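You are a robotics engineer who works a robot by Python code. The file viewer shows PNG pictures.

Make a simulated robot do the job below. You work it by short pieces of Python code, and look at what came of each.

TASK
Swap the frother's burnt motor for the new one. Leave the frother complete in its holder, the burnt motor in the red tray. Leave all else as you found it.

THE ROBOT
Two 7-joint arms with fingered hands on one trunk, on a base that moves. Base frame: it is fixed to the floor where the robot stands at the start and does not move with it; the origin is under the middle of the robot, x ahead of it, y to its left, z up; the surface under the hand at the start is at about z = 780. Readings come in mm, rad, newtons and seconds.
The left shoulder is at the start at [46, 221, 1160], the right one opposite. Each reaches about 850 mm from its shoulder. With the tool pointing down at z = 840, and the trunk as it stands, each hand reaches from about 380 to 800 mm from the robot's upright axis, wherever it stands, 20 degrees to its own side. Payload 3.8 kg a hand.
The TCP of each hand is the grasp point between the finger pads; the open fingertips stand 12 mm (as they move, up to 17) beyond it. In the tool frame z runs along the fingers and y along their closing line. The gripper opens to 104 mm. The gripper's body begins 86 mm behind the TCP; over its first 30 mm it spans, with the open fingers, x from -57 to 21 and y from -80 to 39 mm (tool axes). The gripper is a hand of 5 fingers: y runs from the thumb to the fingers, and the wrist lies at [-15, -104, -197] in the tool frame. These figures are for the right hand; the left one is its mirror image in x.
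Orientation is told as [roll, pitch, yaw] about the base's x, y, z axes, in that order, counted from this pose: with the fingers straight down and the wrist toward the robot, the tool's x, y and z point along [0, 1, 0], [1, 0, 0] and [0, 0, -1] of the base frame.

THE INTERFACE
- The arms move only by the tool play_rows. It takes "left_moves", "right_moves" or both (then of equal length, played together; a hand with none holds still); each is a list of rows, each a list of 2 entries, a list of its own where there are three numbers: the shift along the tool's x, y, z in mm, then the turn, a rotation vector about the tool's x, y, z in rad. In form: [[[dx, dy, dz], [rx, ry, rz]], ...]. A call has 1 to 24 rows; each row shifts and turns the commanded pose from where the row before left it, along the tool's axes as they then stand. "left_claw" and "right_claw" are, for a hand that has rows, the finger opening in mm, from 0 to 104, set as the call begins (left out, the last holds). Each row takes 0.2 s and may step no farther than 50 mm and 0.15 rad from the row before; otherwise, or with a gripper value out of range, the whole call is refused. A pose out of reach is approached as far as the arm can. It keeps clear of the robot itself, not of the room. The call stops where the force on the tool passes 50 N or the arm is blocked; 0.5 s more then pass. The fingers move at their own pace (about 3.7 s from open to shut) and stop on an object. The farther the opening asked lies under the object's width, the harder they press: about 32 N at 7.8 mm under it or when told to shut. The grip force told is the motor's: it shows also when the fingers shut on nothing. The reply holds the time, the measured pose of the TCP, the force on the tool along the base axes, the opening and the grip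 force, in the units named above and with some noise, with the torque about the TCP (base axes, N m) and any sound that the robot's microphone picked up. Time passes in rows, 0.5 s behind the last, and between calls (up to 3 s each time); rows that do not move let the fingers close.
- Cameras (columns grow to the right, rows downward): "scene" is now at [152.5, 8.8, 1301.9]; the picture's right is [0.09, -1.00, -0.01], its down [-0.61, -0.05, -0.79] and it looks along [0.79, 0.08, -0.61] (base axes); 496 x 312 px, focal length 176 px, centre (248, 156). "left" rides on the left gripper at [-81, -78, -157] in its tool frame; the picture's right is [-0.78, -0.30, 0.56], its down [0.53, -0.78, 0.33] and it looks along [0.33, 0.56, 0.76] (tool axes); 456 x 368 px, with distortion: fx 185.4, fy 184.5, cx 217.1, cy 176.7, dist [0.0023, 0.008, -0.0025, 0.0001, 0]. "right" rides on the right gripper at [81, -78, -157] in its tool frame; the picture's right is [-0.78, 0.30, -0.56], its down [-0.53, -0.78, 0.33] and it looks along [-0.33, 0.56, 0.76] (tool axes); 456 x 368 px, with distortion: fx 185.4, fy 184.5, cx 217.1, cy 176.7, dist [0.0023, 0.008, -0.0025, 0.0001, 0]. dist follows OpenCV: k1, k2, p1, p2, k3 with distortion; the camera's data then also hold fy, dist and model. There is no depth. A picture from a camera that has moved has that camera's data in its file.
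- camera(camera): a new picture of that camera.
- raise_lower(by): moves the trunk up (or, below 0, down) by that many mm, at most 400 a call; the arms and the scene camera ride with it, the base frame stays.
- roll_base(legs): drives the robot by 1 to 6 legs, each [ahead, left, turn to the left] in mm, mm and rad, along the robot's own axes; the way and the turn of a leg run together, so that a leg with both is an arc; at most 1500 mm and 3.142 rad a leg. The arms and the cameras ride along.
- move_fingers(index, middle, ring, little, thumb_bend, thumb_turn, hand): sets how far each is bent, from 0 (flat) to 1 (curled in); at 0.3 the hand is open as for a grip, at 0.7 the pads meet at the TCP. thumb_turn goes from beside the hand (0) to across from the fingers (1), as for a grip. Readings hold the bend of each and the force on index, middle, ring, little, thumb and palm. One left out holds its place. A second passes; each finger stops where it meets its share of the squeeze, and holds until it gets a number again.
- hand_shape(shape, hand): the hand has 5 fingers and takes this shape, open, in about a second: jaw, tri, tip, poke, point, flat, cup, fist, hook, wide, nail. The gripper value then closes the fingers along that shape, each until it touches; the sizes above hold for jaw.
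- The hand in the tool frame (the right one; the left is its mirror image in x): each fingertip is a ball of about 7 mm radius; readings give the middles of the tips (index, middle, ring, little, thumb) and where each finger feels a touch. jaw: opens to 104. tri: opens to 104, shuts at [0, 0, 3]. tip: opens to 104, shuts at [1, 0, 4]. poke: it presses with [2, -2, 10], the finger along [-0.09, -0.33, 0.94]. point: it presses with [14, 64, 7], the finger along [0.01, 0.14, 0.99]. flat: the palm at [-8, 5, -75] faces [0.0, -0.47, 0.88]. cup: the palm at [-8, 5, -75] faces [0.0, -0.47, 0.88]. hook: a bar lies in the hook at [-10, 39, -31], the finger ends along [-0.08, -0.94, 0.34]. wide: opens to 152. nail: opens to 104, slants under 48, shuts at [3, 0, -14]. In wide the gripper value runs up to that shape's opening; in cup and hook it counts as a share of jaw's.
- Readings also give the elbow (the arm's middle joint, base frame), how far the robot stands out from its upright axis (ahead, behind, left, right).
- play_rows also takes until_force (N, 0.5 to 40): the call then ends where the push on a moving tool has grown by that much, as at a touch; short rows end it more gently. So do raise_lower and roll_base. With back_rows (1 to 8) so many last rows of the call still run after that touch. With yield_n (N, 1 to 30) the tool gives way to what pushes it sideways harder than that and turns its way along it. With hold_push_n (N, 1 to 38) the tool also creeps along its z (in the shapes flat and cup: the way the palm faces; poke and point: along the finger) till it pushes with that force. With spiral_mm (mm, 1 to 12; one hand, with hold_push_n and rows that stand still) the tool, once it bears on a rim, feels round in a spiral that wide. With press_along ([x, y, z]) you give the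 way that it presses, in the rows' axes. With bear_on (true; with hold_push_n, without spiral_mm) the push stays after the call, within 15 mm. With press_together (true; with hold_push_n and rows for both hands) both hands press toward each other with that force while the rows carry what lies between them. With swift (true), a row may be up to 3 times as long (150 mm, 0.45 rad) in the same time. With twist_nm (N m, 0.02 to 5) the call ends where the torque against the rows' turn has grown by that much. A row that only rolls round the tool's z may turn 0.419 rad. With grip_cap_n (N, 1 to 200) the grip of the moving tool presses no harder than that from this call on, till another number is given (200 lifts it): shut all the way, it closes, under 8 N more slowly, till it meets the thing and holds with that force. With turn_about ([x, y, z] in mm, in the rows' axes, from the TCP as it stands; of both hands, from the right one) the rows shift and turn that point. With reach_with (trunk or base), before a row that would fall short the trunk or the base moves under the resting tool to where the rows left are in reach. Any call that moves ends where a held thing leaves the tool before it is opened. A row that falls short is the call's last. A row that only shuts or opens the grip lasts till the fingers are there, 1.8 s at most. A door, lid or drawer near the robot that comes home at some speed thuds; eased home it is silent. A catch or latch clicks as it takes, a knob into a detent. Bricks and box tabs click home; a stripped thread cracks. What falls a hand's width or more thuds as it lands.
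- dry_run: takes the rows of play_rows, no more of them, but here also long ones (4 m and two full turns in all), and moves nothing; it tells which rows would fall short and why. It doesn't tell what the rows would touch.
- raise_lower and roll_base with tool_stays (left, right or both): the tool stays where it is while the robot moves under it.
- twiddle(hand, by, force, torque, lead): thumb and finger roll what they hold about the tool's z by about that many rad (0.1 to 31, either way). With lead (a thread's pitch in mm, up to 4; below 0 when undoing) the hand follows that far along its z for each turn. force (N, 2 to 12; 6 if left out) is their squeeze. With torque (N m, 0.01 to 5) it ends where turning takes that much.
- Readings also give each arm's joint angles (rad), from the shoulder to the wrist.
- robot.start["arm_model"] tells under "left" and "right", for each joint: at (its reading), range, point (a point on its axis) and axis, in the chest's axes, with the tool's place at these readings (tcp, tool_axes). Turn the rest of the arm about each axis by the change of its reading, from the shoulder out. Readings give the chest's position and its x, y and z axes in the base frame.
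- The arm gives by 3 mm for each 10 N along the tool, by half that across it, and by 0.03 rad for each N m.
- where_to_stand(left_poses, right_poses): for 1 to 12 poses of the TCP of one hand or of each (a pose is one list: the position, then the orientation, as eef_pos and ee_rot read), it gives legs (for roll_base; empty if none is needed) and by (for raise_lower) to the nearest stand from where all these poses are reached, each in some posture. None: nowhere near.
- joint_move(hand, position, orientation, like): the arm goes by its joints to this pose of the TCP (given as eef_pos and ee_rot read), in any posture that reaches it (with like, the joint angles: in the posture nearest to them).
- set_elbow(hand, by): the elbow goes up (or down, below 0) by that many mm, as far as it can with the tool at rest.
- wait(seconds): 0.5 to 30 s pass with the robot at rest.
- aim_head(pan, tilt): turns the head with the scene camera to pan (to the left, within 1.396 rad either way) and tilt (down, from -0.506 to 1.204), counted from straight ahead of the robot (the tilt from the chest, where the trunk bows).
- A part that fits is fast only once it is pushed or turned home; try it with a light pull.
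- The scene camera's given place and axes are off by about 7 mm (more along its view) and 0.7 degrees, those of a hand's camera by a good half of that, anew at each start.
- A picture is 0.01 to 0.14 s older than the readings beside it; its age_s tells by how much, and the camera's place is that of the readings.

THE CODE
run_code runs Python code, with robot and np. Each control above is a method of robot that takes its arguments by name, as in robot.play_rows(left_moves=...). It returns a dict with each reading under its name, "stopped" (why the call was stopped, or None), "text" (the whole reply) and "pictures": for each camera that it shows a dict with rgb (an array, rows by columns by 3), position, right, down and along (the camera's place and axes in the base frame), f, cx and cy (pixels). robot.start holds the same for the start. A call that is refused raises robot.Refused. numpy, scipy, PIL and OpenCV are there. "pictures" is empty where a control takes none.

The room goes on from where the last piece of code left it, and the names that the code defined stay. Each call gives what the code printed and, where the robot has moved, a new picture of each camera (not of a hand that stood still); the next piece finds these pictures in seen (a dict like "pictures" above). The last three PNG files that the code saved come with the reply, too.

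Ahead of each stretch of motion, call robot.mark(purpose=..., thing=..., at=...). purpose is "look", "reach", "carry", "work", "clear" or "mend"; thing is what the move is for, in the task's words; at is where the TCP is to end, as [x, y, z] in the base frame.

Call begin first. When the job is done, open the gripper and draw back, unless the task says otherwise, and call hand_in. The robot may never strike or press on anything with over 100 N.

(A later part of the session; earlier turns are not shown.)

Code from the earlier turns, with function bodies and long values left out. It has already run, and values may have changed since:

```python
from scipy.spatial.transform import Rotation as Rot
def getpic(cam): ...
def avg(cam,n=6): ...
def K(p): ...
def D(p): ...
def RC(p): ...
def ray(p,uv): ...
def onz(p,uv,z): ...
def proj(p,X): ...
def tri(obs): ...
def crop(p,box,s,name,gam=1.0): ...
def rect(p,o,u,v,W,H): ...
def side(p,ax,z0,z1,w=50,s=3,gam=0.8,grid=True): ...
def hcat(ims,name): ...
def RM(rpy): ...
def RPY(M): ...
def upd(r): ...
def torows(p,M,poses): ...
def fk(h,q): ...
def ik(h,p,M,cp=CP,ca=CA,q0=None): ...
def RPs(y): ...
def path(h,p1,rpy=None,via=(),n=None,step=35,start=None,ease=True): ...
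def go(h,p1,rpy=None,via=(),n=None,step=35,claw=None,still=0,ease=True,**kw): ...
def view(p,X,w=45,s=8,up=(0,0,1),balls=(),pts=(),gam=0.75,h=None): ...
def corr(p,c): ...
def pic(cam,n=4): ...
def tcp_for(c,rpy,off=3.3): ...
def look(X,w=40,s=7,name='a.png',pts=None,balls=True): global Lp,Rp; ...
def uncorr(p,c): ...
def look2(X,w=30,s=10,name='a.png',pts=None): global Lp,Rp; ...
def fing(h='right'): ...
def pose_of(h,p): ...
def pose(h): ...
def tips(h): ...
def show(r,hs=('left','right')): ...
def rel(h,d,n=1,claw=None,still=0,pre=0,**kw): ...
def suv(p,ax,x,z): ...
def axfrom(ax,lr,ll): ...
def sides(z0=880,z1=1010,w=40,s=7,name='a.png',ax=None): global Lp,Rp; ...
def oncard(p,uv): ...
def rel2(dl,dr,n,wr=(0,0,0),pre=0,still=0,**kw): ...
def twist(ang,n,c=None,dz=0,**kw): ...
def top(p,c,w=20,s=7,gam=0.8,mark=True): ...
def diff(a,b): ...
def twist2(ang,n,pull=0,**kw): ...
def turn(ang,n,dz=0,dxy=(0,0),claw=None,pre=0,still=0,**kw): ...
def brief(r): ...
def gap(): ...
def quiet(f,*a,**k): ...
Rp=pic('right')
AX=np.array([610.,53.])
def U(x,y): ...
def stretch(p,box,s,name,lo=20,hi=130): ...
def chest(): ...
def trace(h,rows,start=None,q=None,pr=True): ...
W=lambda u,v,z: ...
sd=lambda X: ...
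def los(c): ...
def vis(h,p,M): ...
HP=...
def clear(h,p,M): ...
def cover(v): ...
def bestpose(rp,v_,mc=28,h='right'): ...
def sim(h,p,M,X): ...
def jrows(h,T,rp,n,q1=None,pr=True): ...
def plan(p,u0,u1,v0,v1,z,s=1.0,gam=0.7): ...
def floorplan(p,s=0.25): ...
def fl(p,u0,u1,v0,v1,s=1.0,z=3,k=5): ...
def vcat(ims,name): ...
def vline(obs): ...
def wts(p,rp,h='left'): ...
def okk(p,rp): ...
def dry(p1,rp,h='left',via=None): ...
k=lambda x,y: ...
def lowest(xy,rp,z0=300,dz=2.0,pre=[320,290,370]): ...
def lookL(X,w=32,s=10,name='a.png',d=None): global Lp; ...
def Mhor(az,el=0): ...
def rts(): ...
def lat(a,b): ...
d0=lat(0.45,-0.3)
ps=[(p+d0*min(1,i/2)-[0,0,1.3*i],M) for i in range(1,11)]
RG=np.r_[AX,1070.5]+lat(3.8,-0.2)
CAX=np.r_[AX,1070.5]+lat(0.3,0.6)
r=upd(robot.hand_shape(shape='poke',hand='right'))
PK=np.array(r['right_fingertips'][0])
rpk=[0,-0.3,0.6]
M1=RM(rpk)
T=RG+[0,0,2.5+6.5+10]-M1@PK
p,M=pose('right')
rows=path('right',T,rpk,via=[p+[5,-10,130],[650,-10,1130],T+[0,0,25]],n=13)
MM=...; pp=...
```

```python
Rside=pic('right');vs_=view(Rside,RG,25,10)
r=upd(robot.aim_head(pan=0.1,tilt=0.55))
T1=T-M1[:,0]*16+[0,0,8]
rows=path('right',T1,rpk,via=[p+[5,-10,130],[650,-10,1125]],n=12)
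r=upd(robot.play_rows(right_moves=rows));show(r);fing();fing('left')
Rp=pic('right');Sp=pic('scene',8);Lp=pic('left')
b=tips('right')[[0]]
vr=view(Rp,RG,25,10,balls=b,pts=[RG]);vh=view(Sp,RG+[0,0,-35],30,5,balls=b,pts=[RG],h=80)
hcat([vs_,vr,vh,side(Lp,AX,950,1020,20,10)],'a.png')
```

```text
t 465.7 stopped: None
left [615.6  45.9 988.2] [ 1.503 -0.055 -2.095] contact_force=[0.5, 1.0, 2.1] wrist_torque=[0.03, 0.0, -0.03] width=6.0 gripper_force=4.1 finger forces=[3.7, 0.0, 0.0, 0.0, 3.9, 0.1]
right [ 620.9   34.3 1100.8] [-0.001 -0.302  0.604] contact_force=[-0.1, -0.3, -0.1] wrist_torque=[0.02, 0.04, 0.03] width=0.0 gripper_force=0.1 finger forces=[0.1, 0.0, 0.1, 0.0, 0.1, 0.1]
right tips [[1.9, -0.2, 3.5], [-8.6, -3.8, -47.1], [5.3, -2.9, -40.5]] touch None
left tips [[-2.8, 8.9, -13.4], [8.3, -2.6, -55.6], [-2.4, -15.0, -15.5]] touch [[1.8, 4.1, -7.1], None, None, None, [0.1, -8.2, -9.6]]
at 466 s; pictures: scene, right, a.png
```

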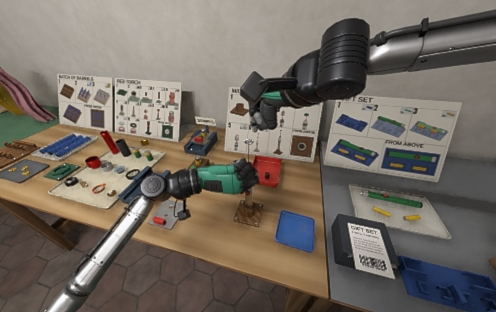

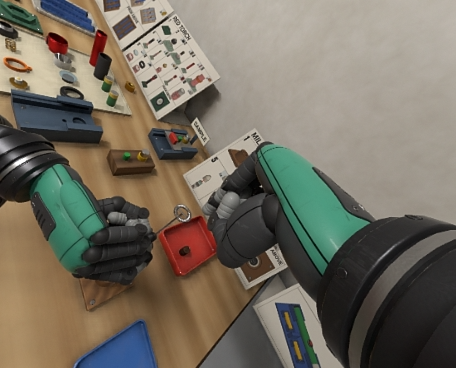

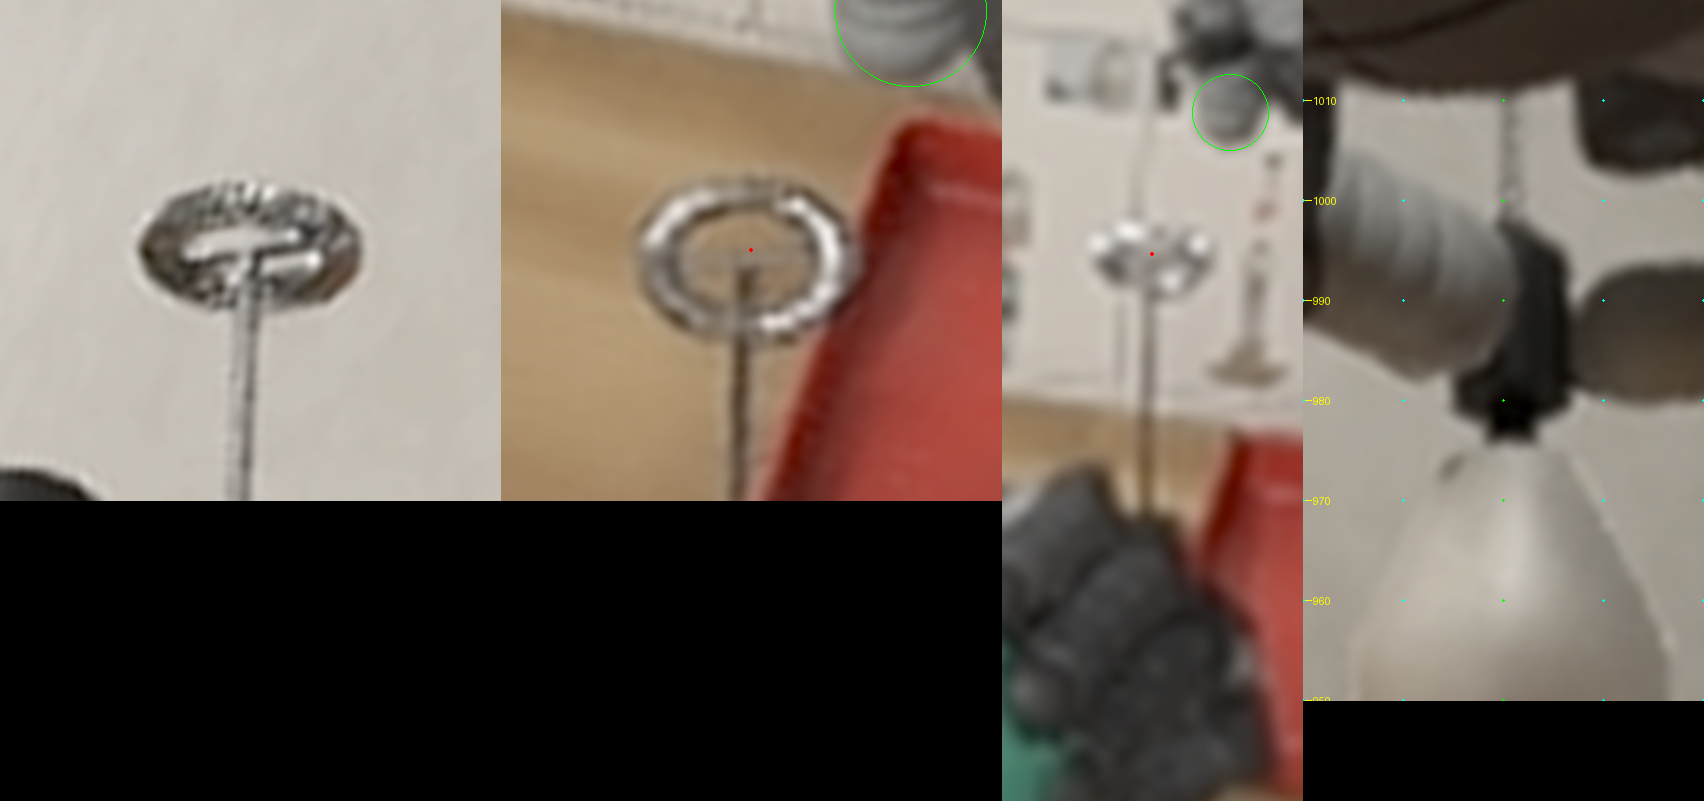

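```python
RG,e=tri([(Rside,vs_.uv(250,248)),(Rp,vr.uv(747-501,262))]);print(RG,e)
PK=np.array([2.3,0.2,3.5]);T=RG+[0,0,11.5]-M1@PK
r=go('right',T,rpk,via=[T+[0,0,12]],n=4)
def three(name='a.png'):
    global Rp,Sp,Lp
    Rp=pic('right');Sp=pic('scene',8);Lp=pic('left');b=tips('right')[[0]];print('tip',b)
    hcat([view(Rp,RG+[0,0,-25],30,8,balls=b,pts=[RG],h=50),view(Sp,RG+[0,0,-35],30,5,balls=b,pts=[RG],h=80),side(Lp,AX,940,1020,20,10)],name)
three('b.png')
p,M=pose('right');err=RG-(p+M@PK);print(err)
assert np.linalg.norm(err[:2])<3.5
p1=p+[err[0]*0.7,err[1]*0.7,-1]
r=upd(robot.play_rows(right_moves=torows(p,M,[(p1-[0,0,1.0*i],M) for i in range(8)]),until_force=2.0));show(r);fing();fing('left')
three()
```

```text
[ 611.4   49.9 1070.1] [0.5, 0.5]
t 466.9 stopped: None
left [615.6  45.9 988.2] [ 1.503 -0.055 -2.095] contact_force=[-0.4, -0.2, 1.8] wrist_torque=[-0.01, 0.0, -0.02] width=6.0 gripper_force=3.9 finger forces=[3.7, 0.0, 0.0, 0.0, 3.8, 0.0]
right [ 612.2   47.9 1084.5] [-0.003 -0.302  0.597] contact_force=[-0.3, -0.1, 0.1] wrist_torque=[0.04, -0.01, -0.01] width=0.0 gripper_force=0.2 finger forces=[0.0, 0.0, 0.0, 0.0, 0.0, 0.0]
tip [[ 611.811   49.918 1081.1  ]]
[ -0.502  -0.564 -11.118]
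t 468.7 stopped: stopped in row 7 (right hand): the force on the tool changed by as much as was asked; the commanded pose now lies on the row's line, as far along as the tool got
left [615.6  46.  988. ] [ 1.503 -0.055 -2.095] contact_force=[0.4, -0.1, 1.7] wrist_torque=[0.02, 0.01, 0.01] width=5.9 gripper_force=3.9 finger forces=[3.2, 0.0, 0.1, 0.0, 3.4, 0.1]
right [ 610.2   47.1 1080.6] [-0.002 -0.301  0.597] contact_force=[0.4, -0.1, 0.6] wrist_torque=[0.02, -0.02, 0.03] width=0.0 gripper_force=0.1 finger forces=[1.1, 0.0, 0.0, 0.0, 0.1, 0.0]
  | stopped in row 7 (right hand): the force on the tool changed by as much as was asked; the commanded pose now lies on the row's line, as far along as the tool got
right tips [[1.2, 0.9, 3.4], [-8.6, -3.8, -47.1], [5.3, -2.9, -40.5]] touch [[3.7, 1.1, 10.5], None, None, None, None]
left tips [[-3.3, 9.4, -13.1], [8.3, -2.6, -55.6], [-3.7, -14.0, -13.8]] touch [[1.2, 3.1, -8.1], None, None, None, [0.8, -7.9, -8.2]]
tip [[ 611.047   49.177 1077.601]]
at 469 s; pictures: scene, right, b.png, a.png
```

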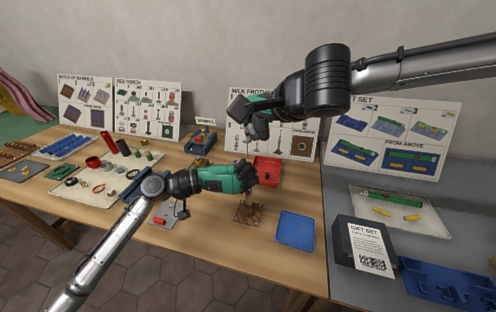

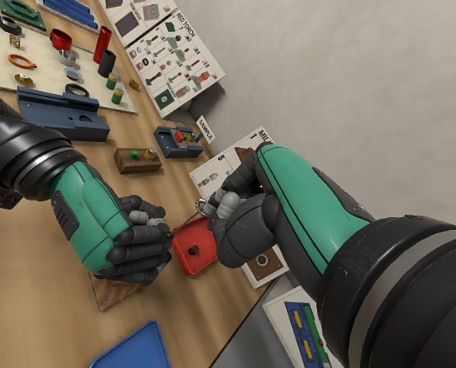

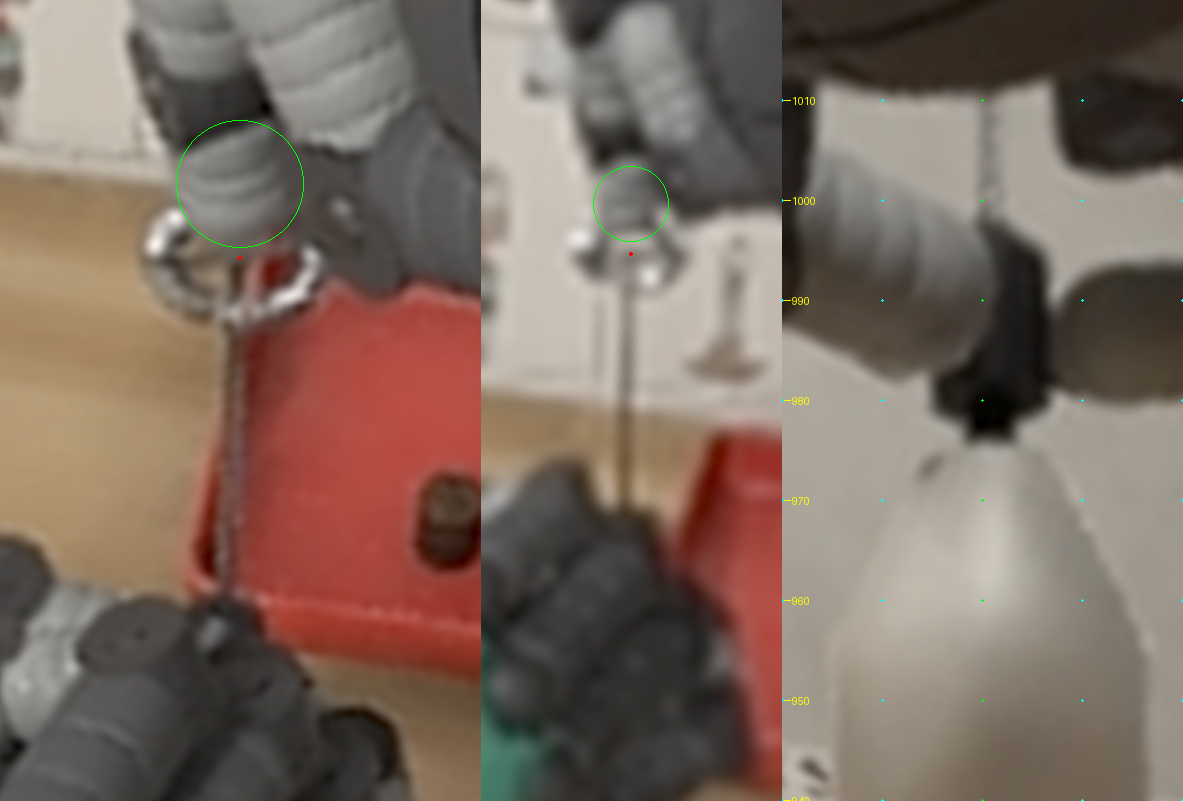

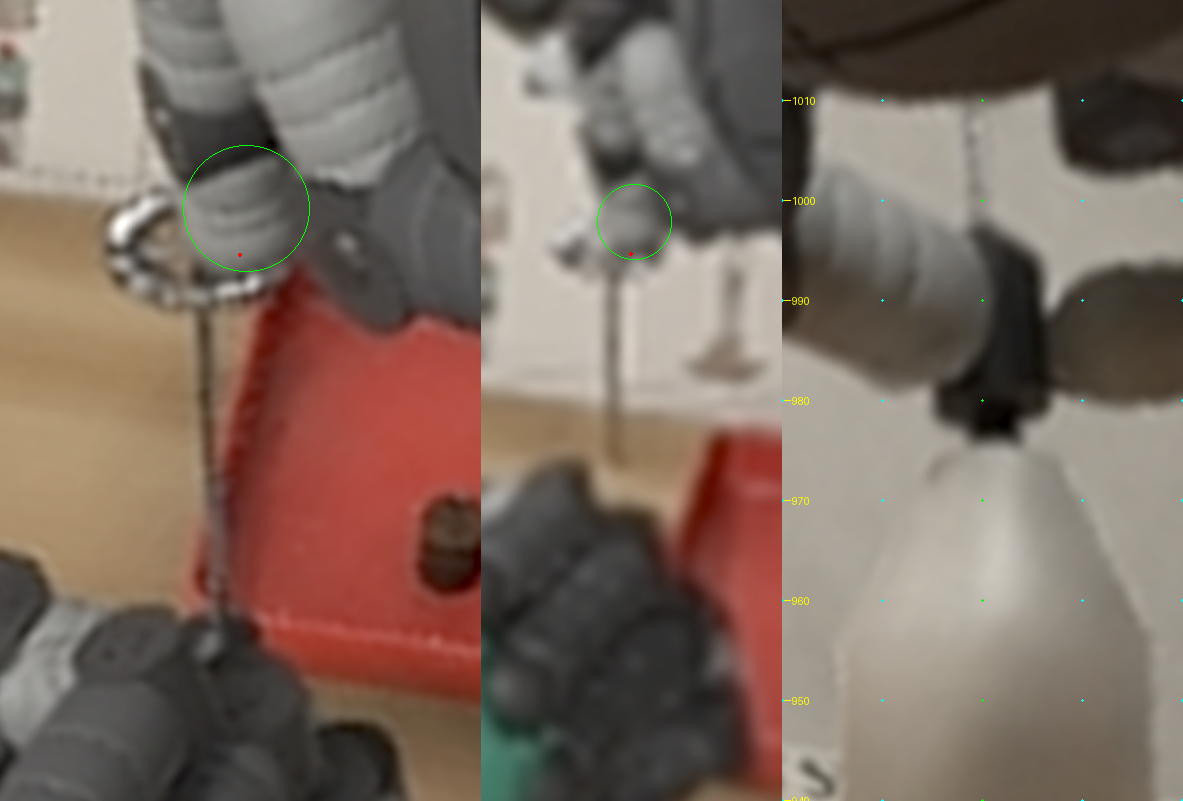

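```python
robot.mark(purpose='mend',thing="frother's whisk",at=[618,30,1115])
p,M=pose('right');r=go('right',p+[8,-17,35],[0,-0.49,0.45],via=[p+[0,0,20]],n=5)
Rk8=pic('right');Sk8=pic('scene',8)
r=upd(robot.hand_shape(shape='flat',hand='right'));print(r['right_fingertips']);fing('left')
Rp=pic('right');Lp=pic('left')
PALM=np.array([-8,5,-75.]);PN=np.array([0,-0.47,0.88]);print((np.array(r['right_fingertips'])-PALM)@PN)
hcat([top(Rk8,[610,53,1070],25,10),top(Sk8,[610,53,1070],25,10),side(Lp,AX,940,1020,20,10)],'a.png')
crop(Lp,(0,0,456,368),3,'b.png',0.6)
```

```text
t 470.1 stopped: None
left [615.6  45.8 988.1] [ 1.503 -0.055 -2.095] contact_force=[-0.1, 0.4, 1.5] wrist_torque=[0.03, 0.01, -0.01] width=5.9 gripper_force=3.9 finger forces=[3.2, 0.0, 0.0, 0.0, 3.2, 0.0]
right [ 618.5   29.  1115.9] [ 0.004 -0.487  0.451] contact_force=[0.0, -0.6, -0.4] wrist_torque=[-0.02, -0.01, 0.01] width=0.0 gripper_force=0.1 finger forces=[0.1, 0.1, 0.0, 0.0, 0.0, 0.0]
[[9.7, 91.0, -17.7], [-10.4, 99.9, -13.0], [-34.3, 88.8, -15.4], [-55.5, 69.0, -29.8], [42.6, 55.5, -47.2]]
left tips [[-3.3, 9.4, -13.1], [8.3, -2.6, -55.6], [-3.7, -14.0, -13.8]] touch [[-0.4, 2.4, -8.0], None, None, None, [0.5, -8.1, -8.2]]
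[10.004  9.957 13.062  9.696  0.729]
at 471 s; pictures: scene, right, a.png, b.png
```

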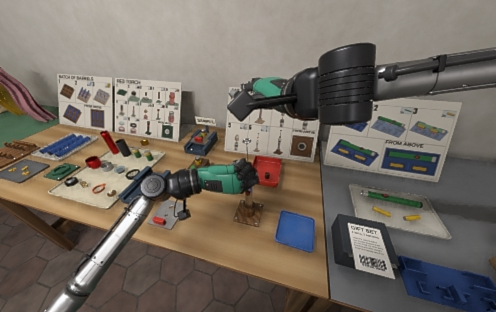

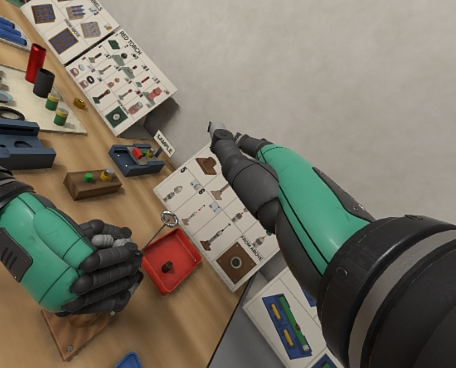

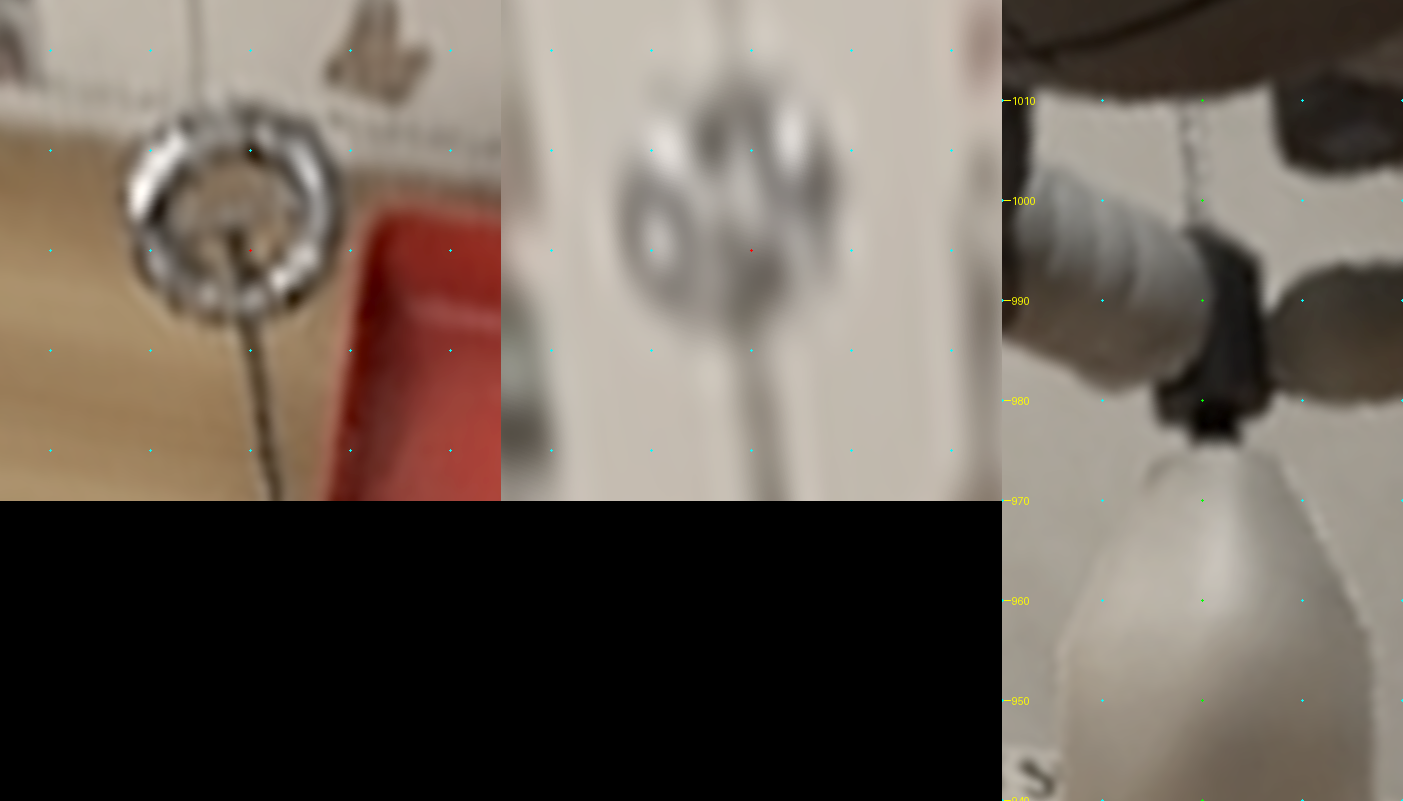

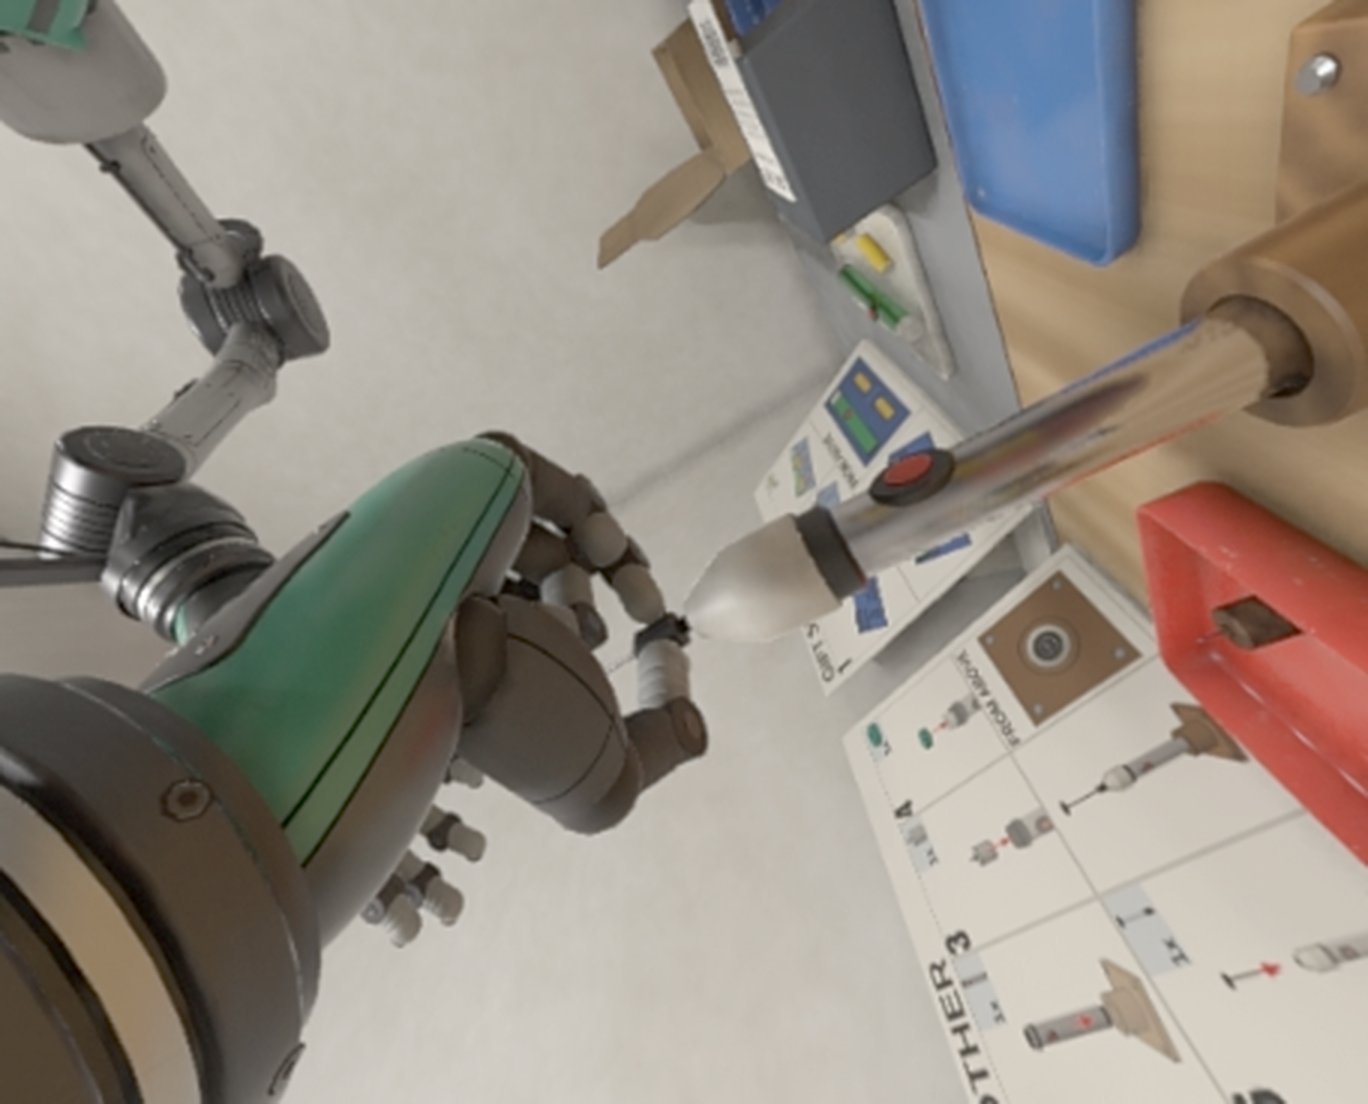

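```python
rpf=[0,-0.49,0.45];M1=RM(rpf);PP=PALM+[-7,0,0]+4*np.array([0,0.88,0.47]);RG=np.array([613.5,54.7,1070.])
T=RG+[0,0,2.3+11]-M1@PP;print(T)
robot.mark(purpose='work',thing="frother's whisk",at=(T-[0,0,18]).tolist())
rows=path('right',T,rpf,via=[T+[0,0,50]],n=7);t=robot.dry_run(right_moves=rows+[[(M1.T@[0,0,-25.]).tolist(),[0,0,0]]])['text'];print(t)
assert 'every row' in t
r=upd(robot.play_rows(right_moves=rows));show(r);fing();fing('left')
def three(name='a.png'):
    global Rp,Sp,Lp
    Rp=pic('right');Sp=pic('scene',8);Lp=pic('left');p,M=pose('right');X=p+M@PP;print('palm',X)
    hcat([side(Rp,AX,1000,1110,45,7,gam=0.6),view(Sp,RG+[0,0,-35],40,5,pts=[RG,X],h=80,gam=0.6),side(Lp,AX,940,1020,20,10)],name)
three()
```

```text
[ 631.193   79.905 1014.774]
every row is in reach
right fingertips at the last pose, as now bent (base frame): [[692.0, 120.0, 1047.0], [710.0, 105.0, 1047.0], [710.0, 80.0, 1045.0], [698.0, 49.0, 1048.0], [638.0, 130.0, 1057.0]]
t 472.9 stopped: None
left [615.7  46.  988. ] [ 1.503 -0.055 -2.095] contact_force=[0.0, -0.5, 1.2] wrist_torque=[-0.01, -0.01, 0.01] width=5.9 gripper_force=3.8 finger forces=[3.9, 0.0, 0.1, 0.0, 4.0, 0.1]
right [ 632.4   79.  1013.5] [ 0.002 -0.486  0.45 ] contact_force=[0.5, 0.1, 0.1] wrist_torque=[0.03, -0.02, -0.01] width=0.0 gripper_force=0.0 finger forces=[0.0, 0.0, 0.0, 0.0, 0.0, 0.0]
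right tips [[13.3, 92.1, -19.7], [-10.8, 106.2, -18.5], [40.0, 56.5, -46.5]] touch None
left tips [[-3.3, 9.4, -13.1], [8.3, -2.6, -55.6], [-3.7, -14.0, -13.8]] touch [[0.5, 2.8, -8.0], None, None, None, [0.5, -7.8, -8.6]]
palm [ 614.977   53.785 1082.148]
at 473 s; pictures: scene, right, a.png
```

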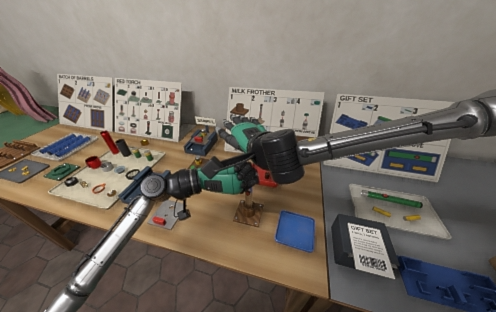

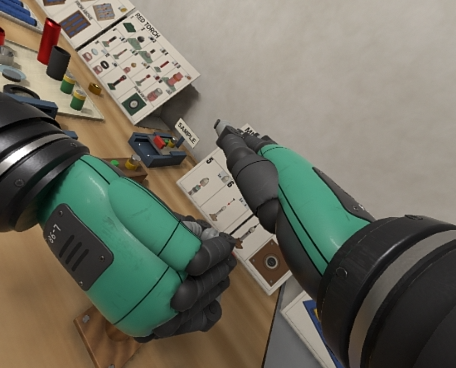

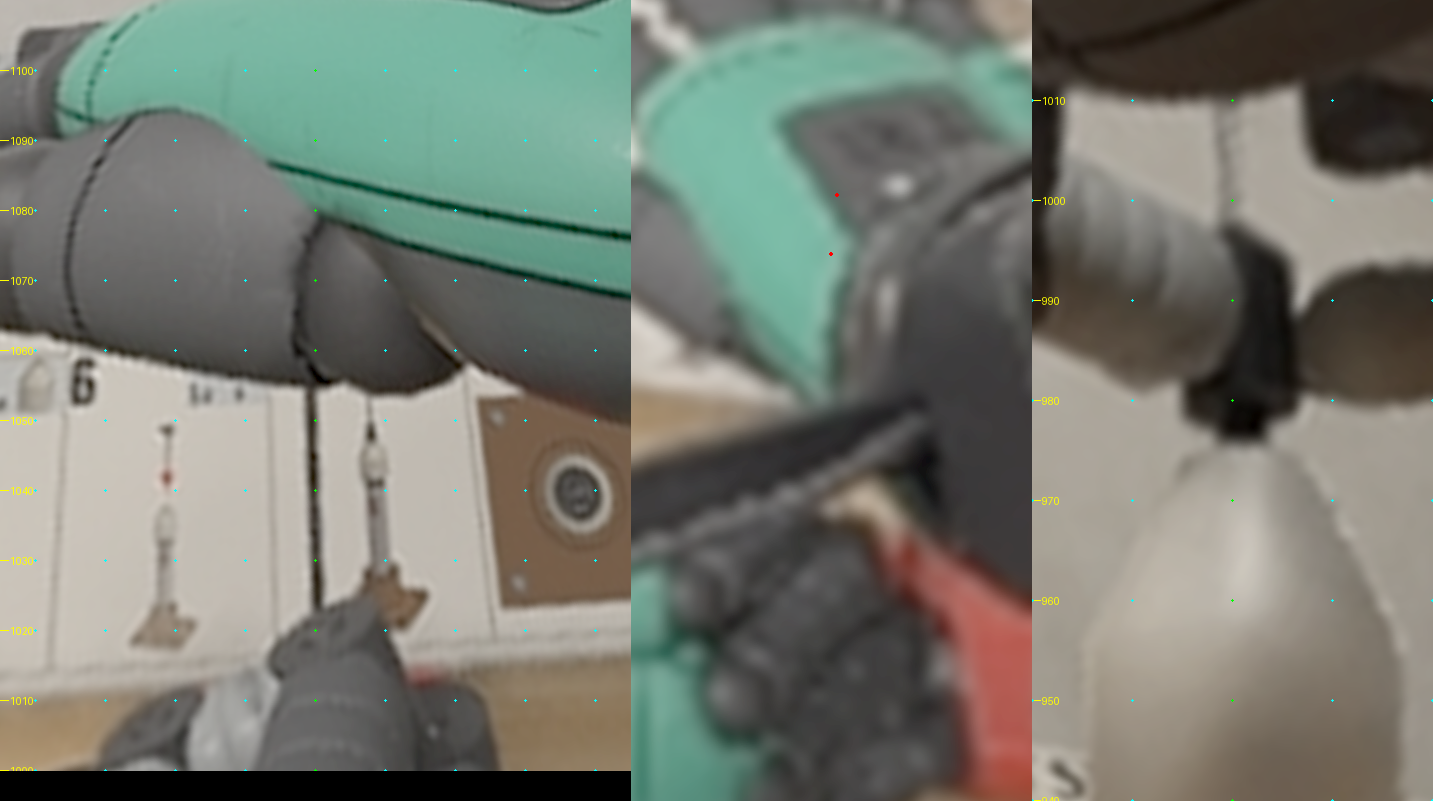

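```python
r=rel('right',[0,0,-12],12,until_force=2.0);fing();fing('left');three()
```

```text
t 475.7 stopped: None
left [615.8  45.9 988. ] [ 1.503 -0.056 -2.095] contact_force=[0.5, -0.2, 0.9] wrist_torque=[0.03, 0.01, 0.0] width=5.9 gripper_force=4.0 finger forces=[3.9, 0.0, 0.0, 0.0, 3.9, 0.0]
right [ 632.1   79.6 1001.1] [ 0.002 -0.486  0.451] contact_force=[0.8, -0.2, -0.6] wrist_torque=[-0.01, 0.03, 0.01] width=0.0 gripper_force=0.0 finger forces=[0.0, 0.0, 0.0, 0.1, 0.0, 0.0]
right tips [[11.6, 92.7, -20.6], [-10.8, 106.2, -18.5], [40.0, 56.5, -46.5]] touch None
left tips [[-3.3, 9.4, -13.1], [8.3, -2.6, -55.6], [-3.7, -14.0, -13.8]] touch [[0.9, 3.5, -8.3], None, None, None, [0.6, -7.5, -8.5]]
palm [ 614.691   54.439 1069.752]
at 476 s; pictures: scene, right, a.png
```

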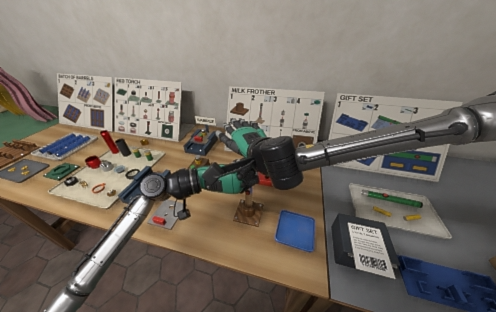

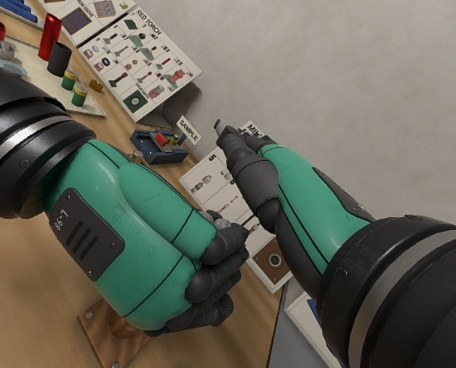

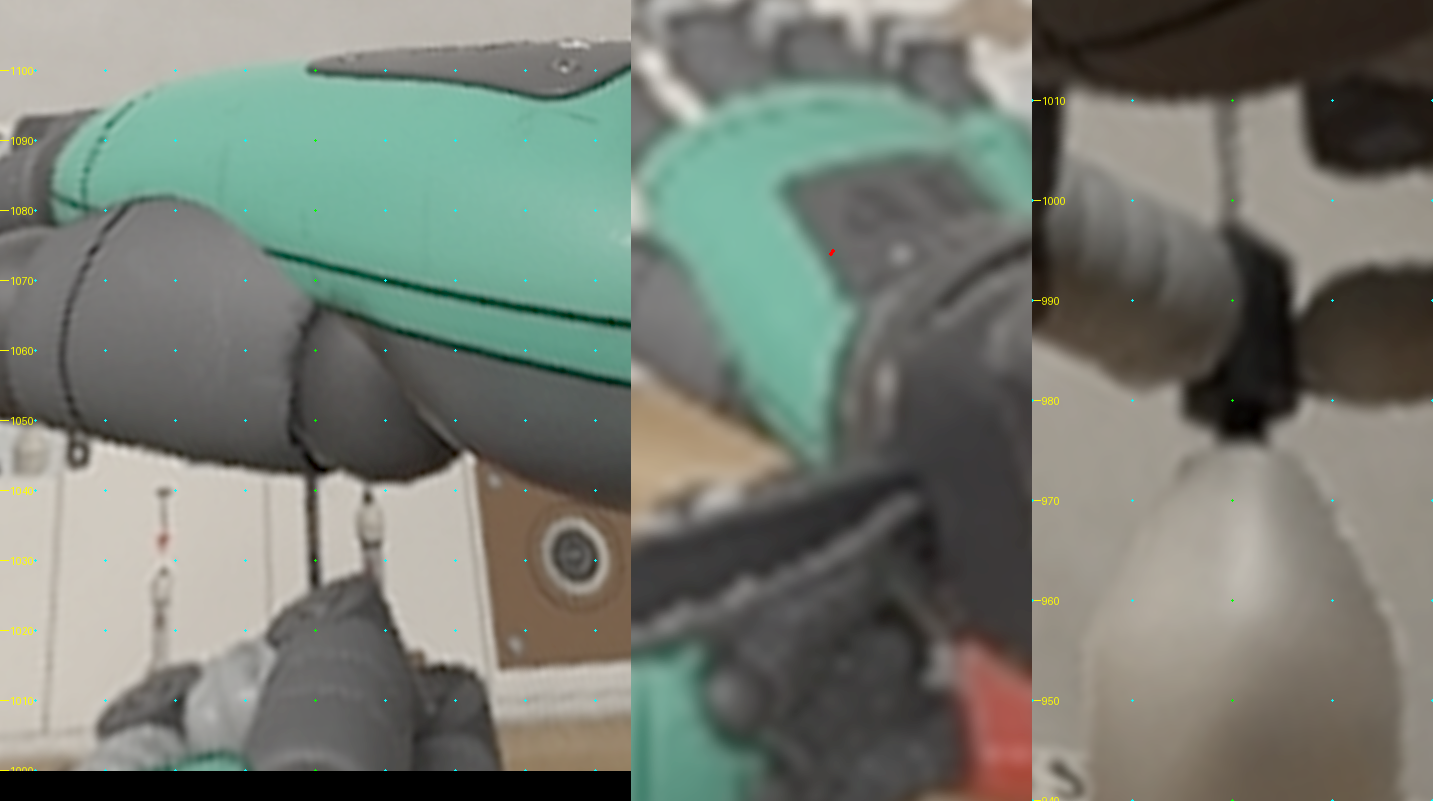

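```python
M=pose('right')[1]
for d in (15,25,35):print(d,robot.dry_run(right_moves=[[(M.T@[0,0,-1.*d]).tolist(),[0,0,0]]])['text'].split('\n')[0][:150])
r=rel('right',[0,0,-6],6,until_force=2.0);fing();fing('left');three()
```

```text
15 every row is in reach
25 every row is in reach
35 every row is in reach
t 477.3 stopped: stopped in row 6 (right hand): the force on the tool changed by as much as was asked; the commanded pose now lies on the row's line, as far along as the tool got
left [616.5  47.6 989. ] [ 1.503 -0.055 -2.093] contact_force=[-0.1, 0.9, 0.7] wrist_torque=[0.01, 0.03, 0.0] width=5.9 gripper_force=4.4 finger forces=[3.8, 0.1, 0.0, 0.1, 3.9, 0.0]
right [630.6  80.2 999.1] [-0.    -0.484  0.452] contact_force=[0.0, 0.4, 2.1] wrist_torque=[-0.07, 0.03, -0.02] width=0.0 gripper_force=0.0 finger forces=[0.0, 0.0, 0.1, 0.0, 0.0, 1.7]
  | stopped in row 6 (right hand): the force on the tool changed by as much as was asked; the commanded pose now lies on the row's line, as far along as the tool got
right tips [[10.4, 94.7, -21.4], [-10.8, 106.2, -18.5], [40.0, 56.5, -46.5]] touch None
left tips [[-3.3, 9.4, -13.1], [8.3, -2.6, -55.6], [-3.7, -14.0, -13.8]] touch [[0.2, 3.2, -7.1], None, None, None, [0.2, -8.4, -8.9]]
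palm [ 613.364   55.141 1067.834]
at 477 s; pictures: scene, a.png
```

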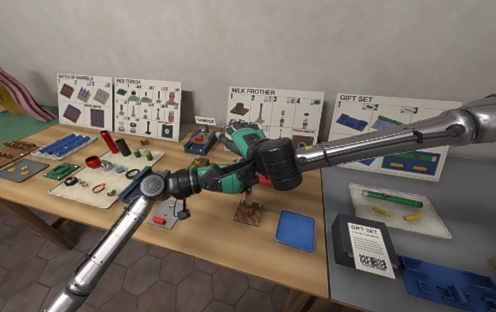

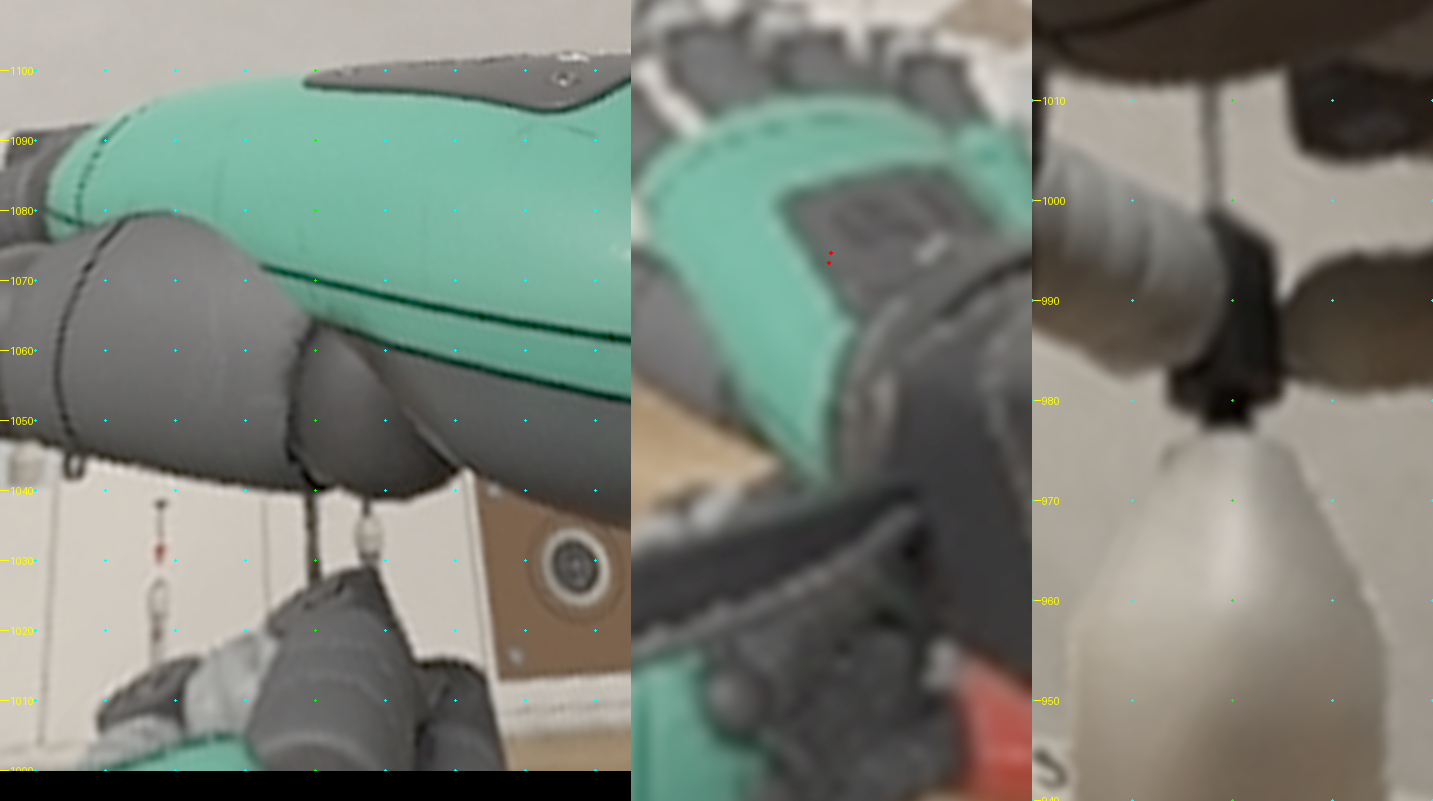

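```python
r=rel('right',[-4.3,-0.8,-1.2],3,still=2);fing('left');three()
```

```text
t 478.6 stopped: None
left [616.4  47.6 988.9] [ 1.503 -0.055 -2.093] contact_force=[0.5, 0.3, -0.6] mean force=[-0.4, -0.07, -0.2] wrist_torque=[-0.01, 0.03, 0.01] width=5.9 gripper_force=3.6 finger forces=[4.4, 0.1, 0.0, 0.0, 4.1, 0.1]
right [627.2  79.2 998.7] [ 0.    -0.483  0.453] contact_force=[0.9, 1.7, 2.9] mean force=[0.42, 0.54, 3.04] wrist_torque=[-0.08, 0.04, 0.01] width=0.0 gripper_force=0.0 finger forces=[0.0, 0.0, 0.1, 0.1, 0.0, 3.0]
left tips [[-3.3, 9.4, -13.1], [8.3, -2.6, -55.6], [-3.1, -13.8, -14.7]] touch [[0.9, 3.5, -8.4], None, None, None, [-0.3, -7.3, -8.0]]
palm [ 609.977   54.145 1067.38 ]
at 479 s; pictures: scene, right, a.png
```

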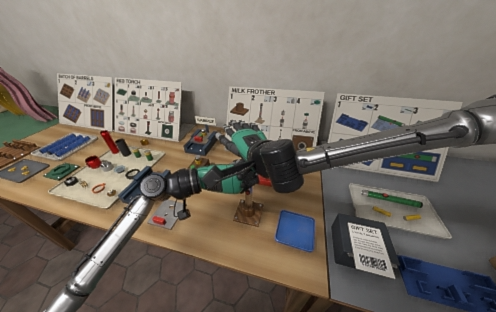

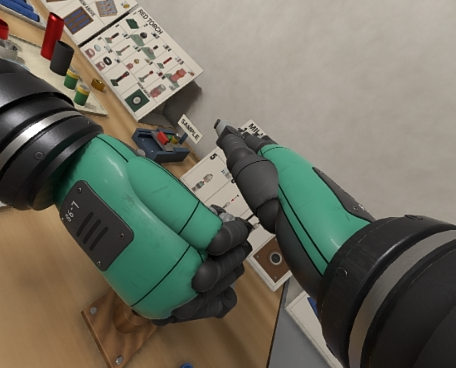

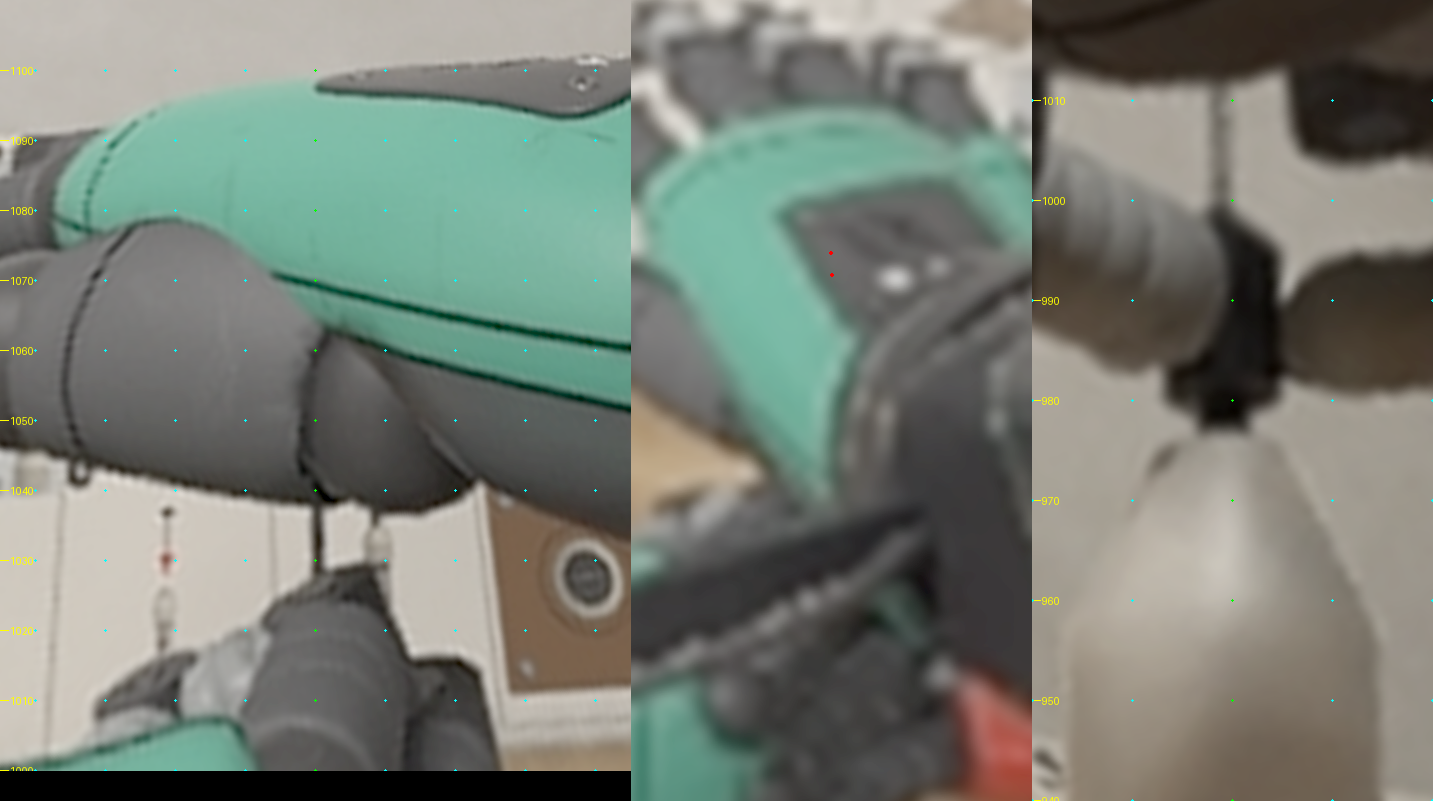

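```python
r=rel2([0,0,-2],[-0.6,-0.3,-4.5],4,still=3);fing('left');three()
```

```text
t 480.1 stopped: None
left [615.6  46.1 987.5] [ 1.504 -0.054 -2.094] contact_force=[-0.2, 0.3, 0.3] mean force=[-0.24, -0.36, -0.07] wrist_torque=[0.0, -0.01, 0.03] width=5.9 gripper_force=3.8 finger forces=[4.4, 0.0, 0.0, 0.0, 3.9, 0.0]
right [626.8  78.5 996.8] [-0.003 -0.484  0.453] contact_force=[0.1, 0.6, 7.4] mean force=[-0.27, 0.31, 7.05] wrist_torque=[-0.24, 0.1, -0.01] width=0.0 gripper_force=0.1 finger forces=[0.0, 0.0, 0.0, 0.1, 0.1, 7.1]
left tips [[-3.3, 9.4, -13.1], [8.3, -2.6, -55.6], [-2.0, -14.2, -15.5]] touch [[0.9, 4.2, -8.4], None, None, None, [-0.7, -7.8, -8.2]]
palm [ 609.485   53.639 1065.533]
at 480 s; pictures: scene, a.png
```

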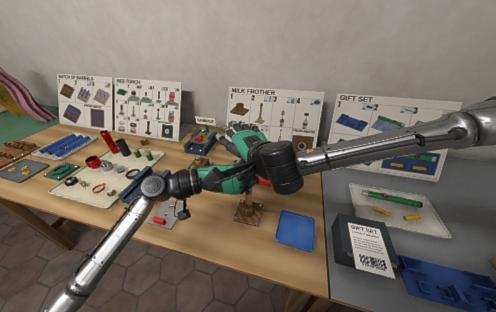

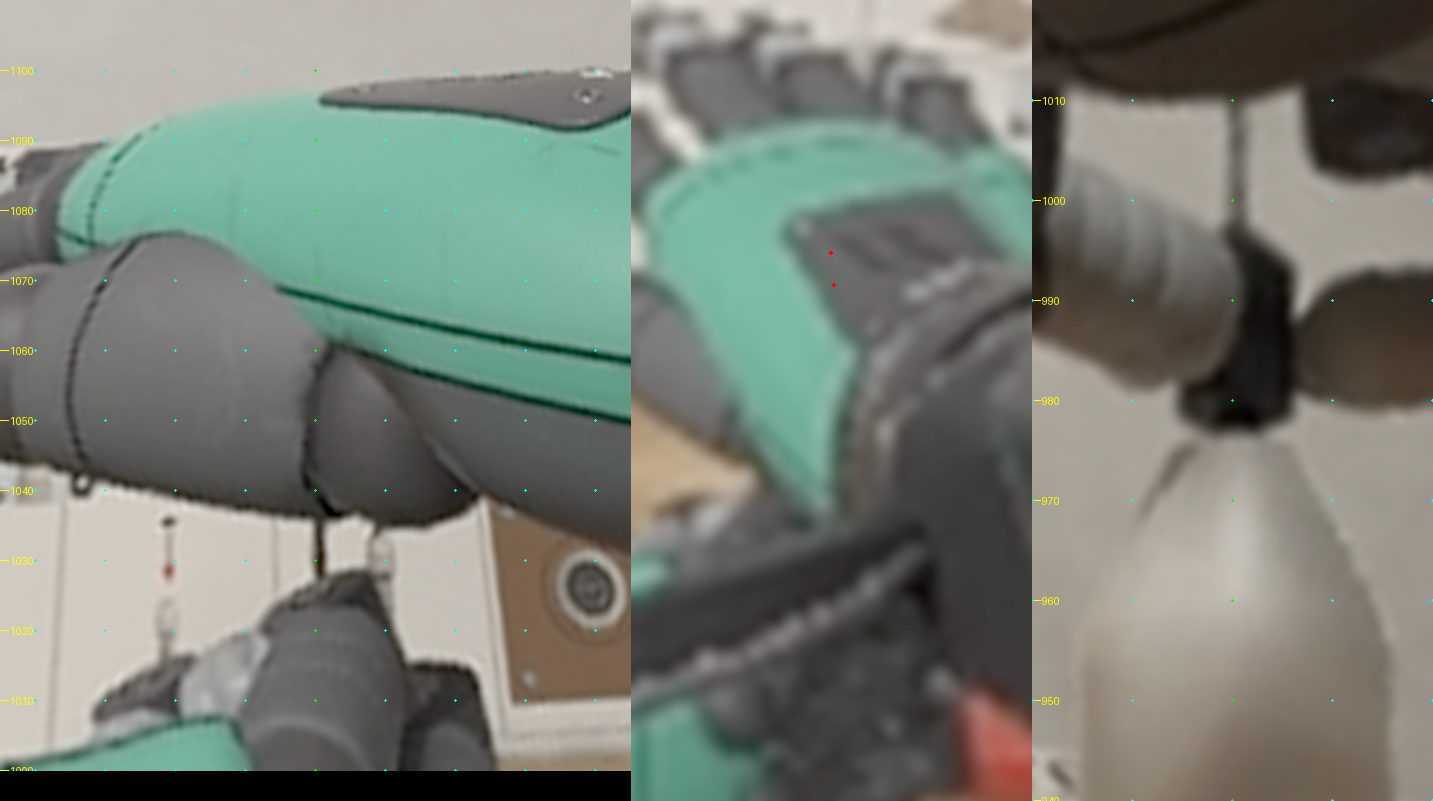

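```python
r=rel2([0,0,-3],[0,0,-6.5],5,still=3);fing('left');three()
```

```text
t 481.8 stopped: None
left [613.8  46.9 983.8] [ 1.504 -0.053 -2.095] contact_force=[0.6, 0.2, -1.8] mean force=[-0.18, 0.0, -2.12] wrist_torque=[-0.01, -0.01, -0.01] width=5.3 gripper_force=3.9 finger forces=[3.3, 0.0, 0.0, 0.0, 3.2, 0.0]
right [626.2  79.9 990.5] [-0.004 -0.484  0.457] contact_force=[-1.3, 1.0, 11.0] mean force=[-0.11, 0.34, 9.71] wrist_torque=[-0.28, 0.15, 0.03] width=0.0 gripper_force=0.1 finger forces=[0.1, 0.0, 0.0, 0.0, 0.0, 9.7]
  | heard: snap
left tips [[-3.3, 9.4, -13.1], [8.3, -2.6, -55.6], [-3.1, -14.0, -15.5]] touch [[0.1, 2.5, -8.0], None, None, None, [0.7, -7.9, -8.2]]
palm [ 608.85    54.982 1059.181]
at 482 s; pictures: scene, right, left, a.png
```

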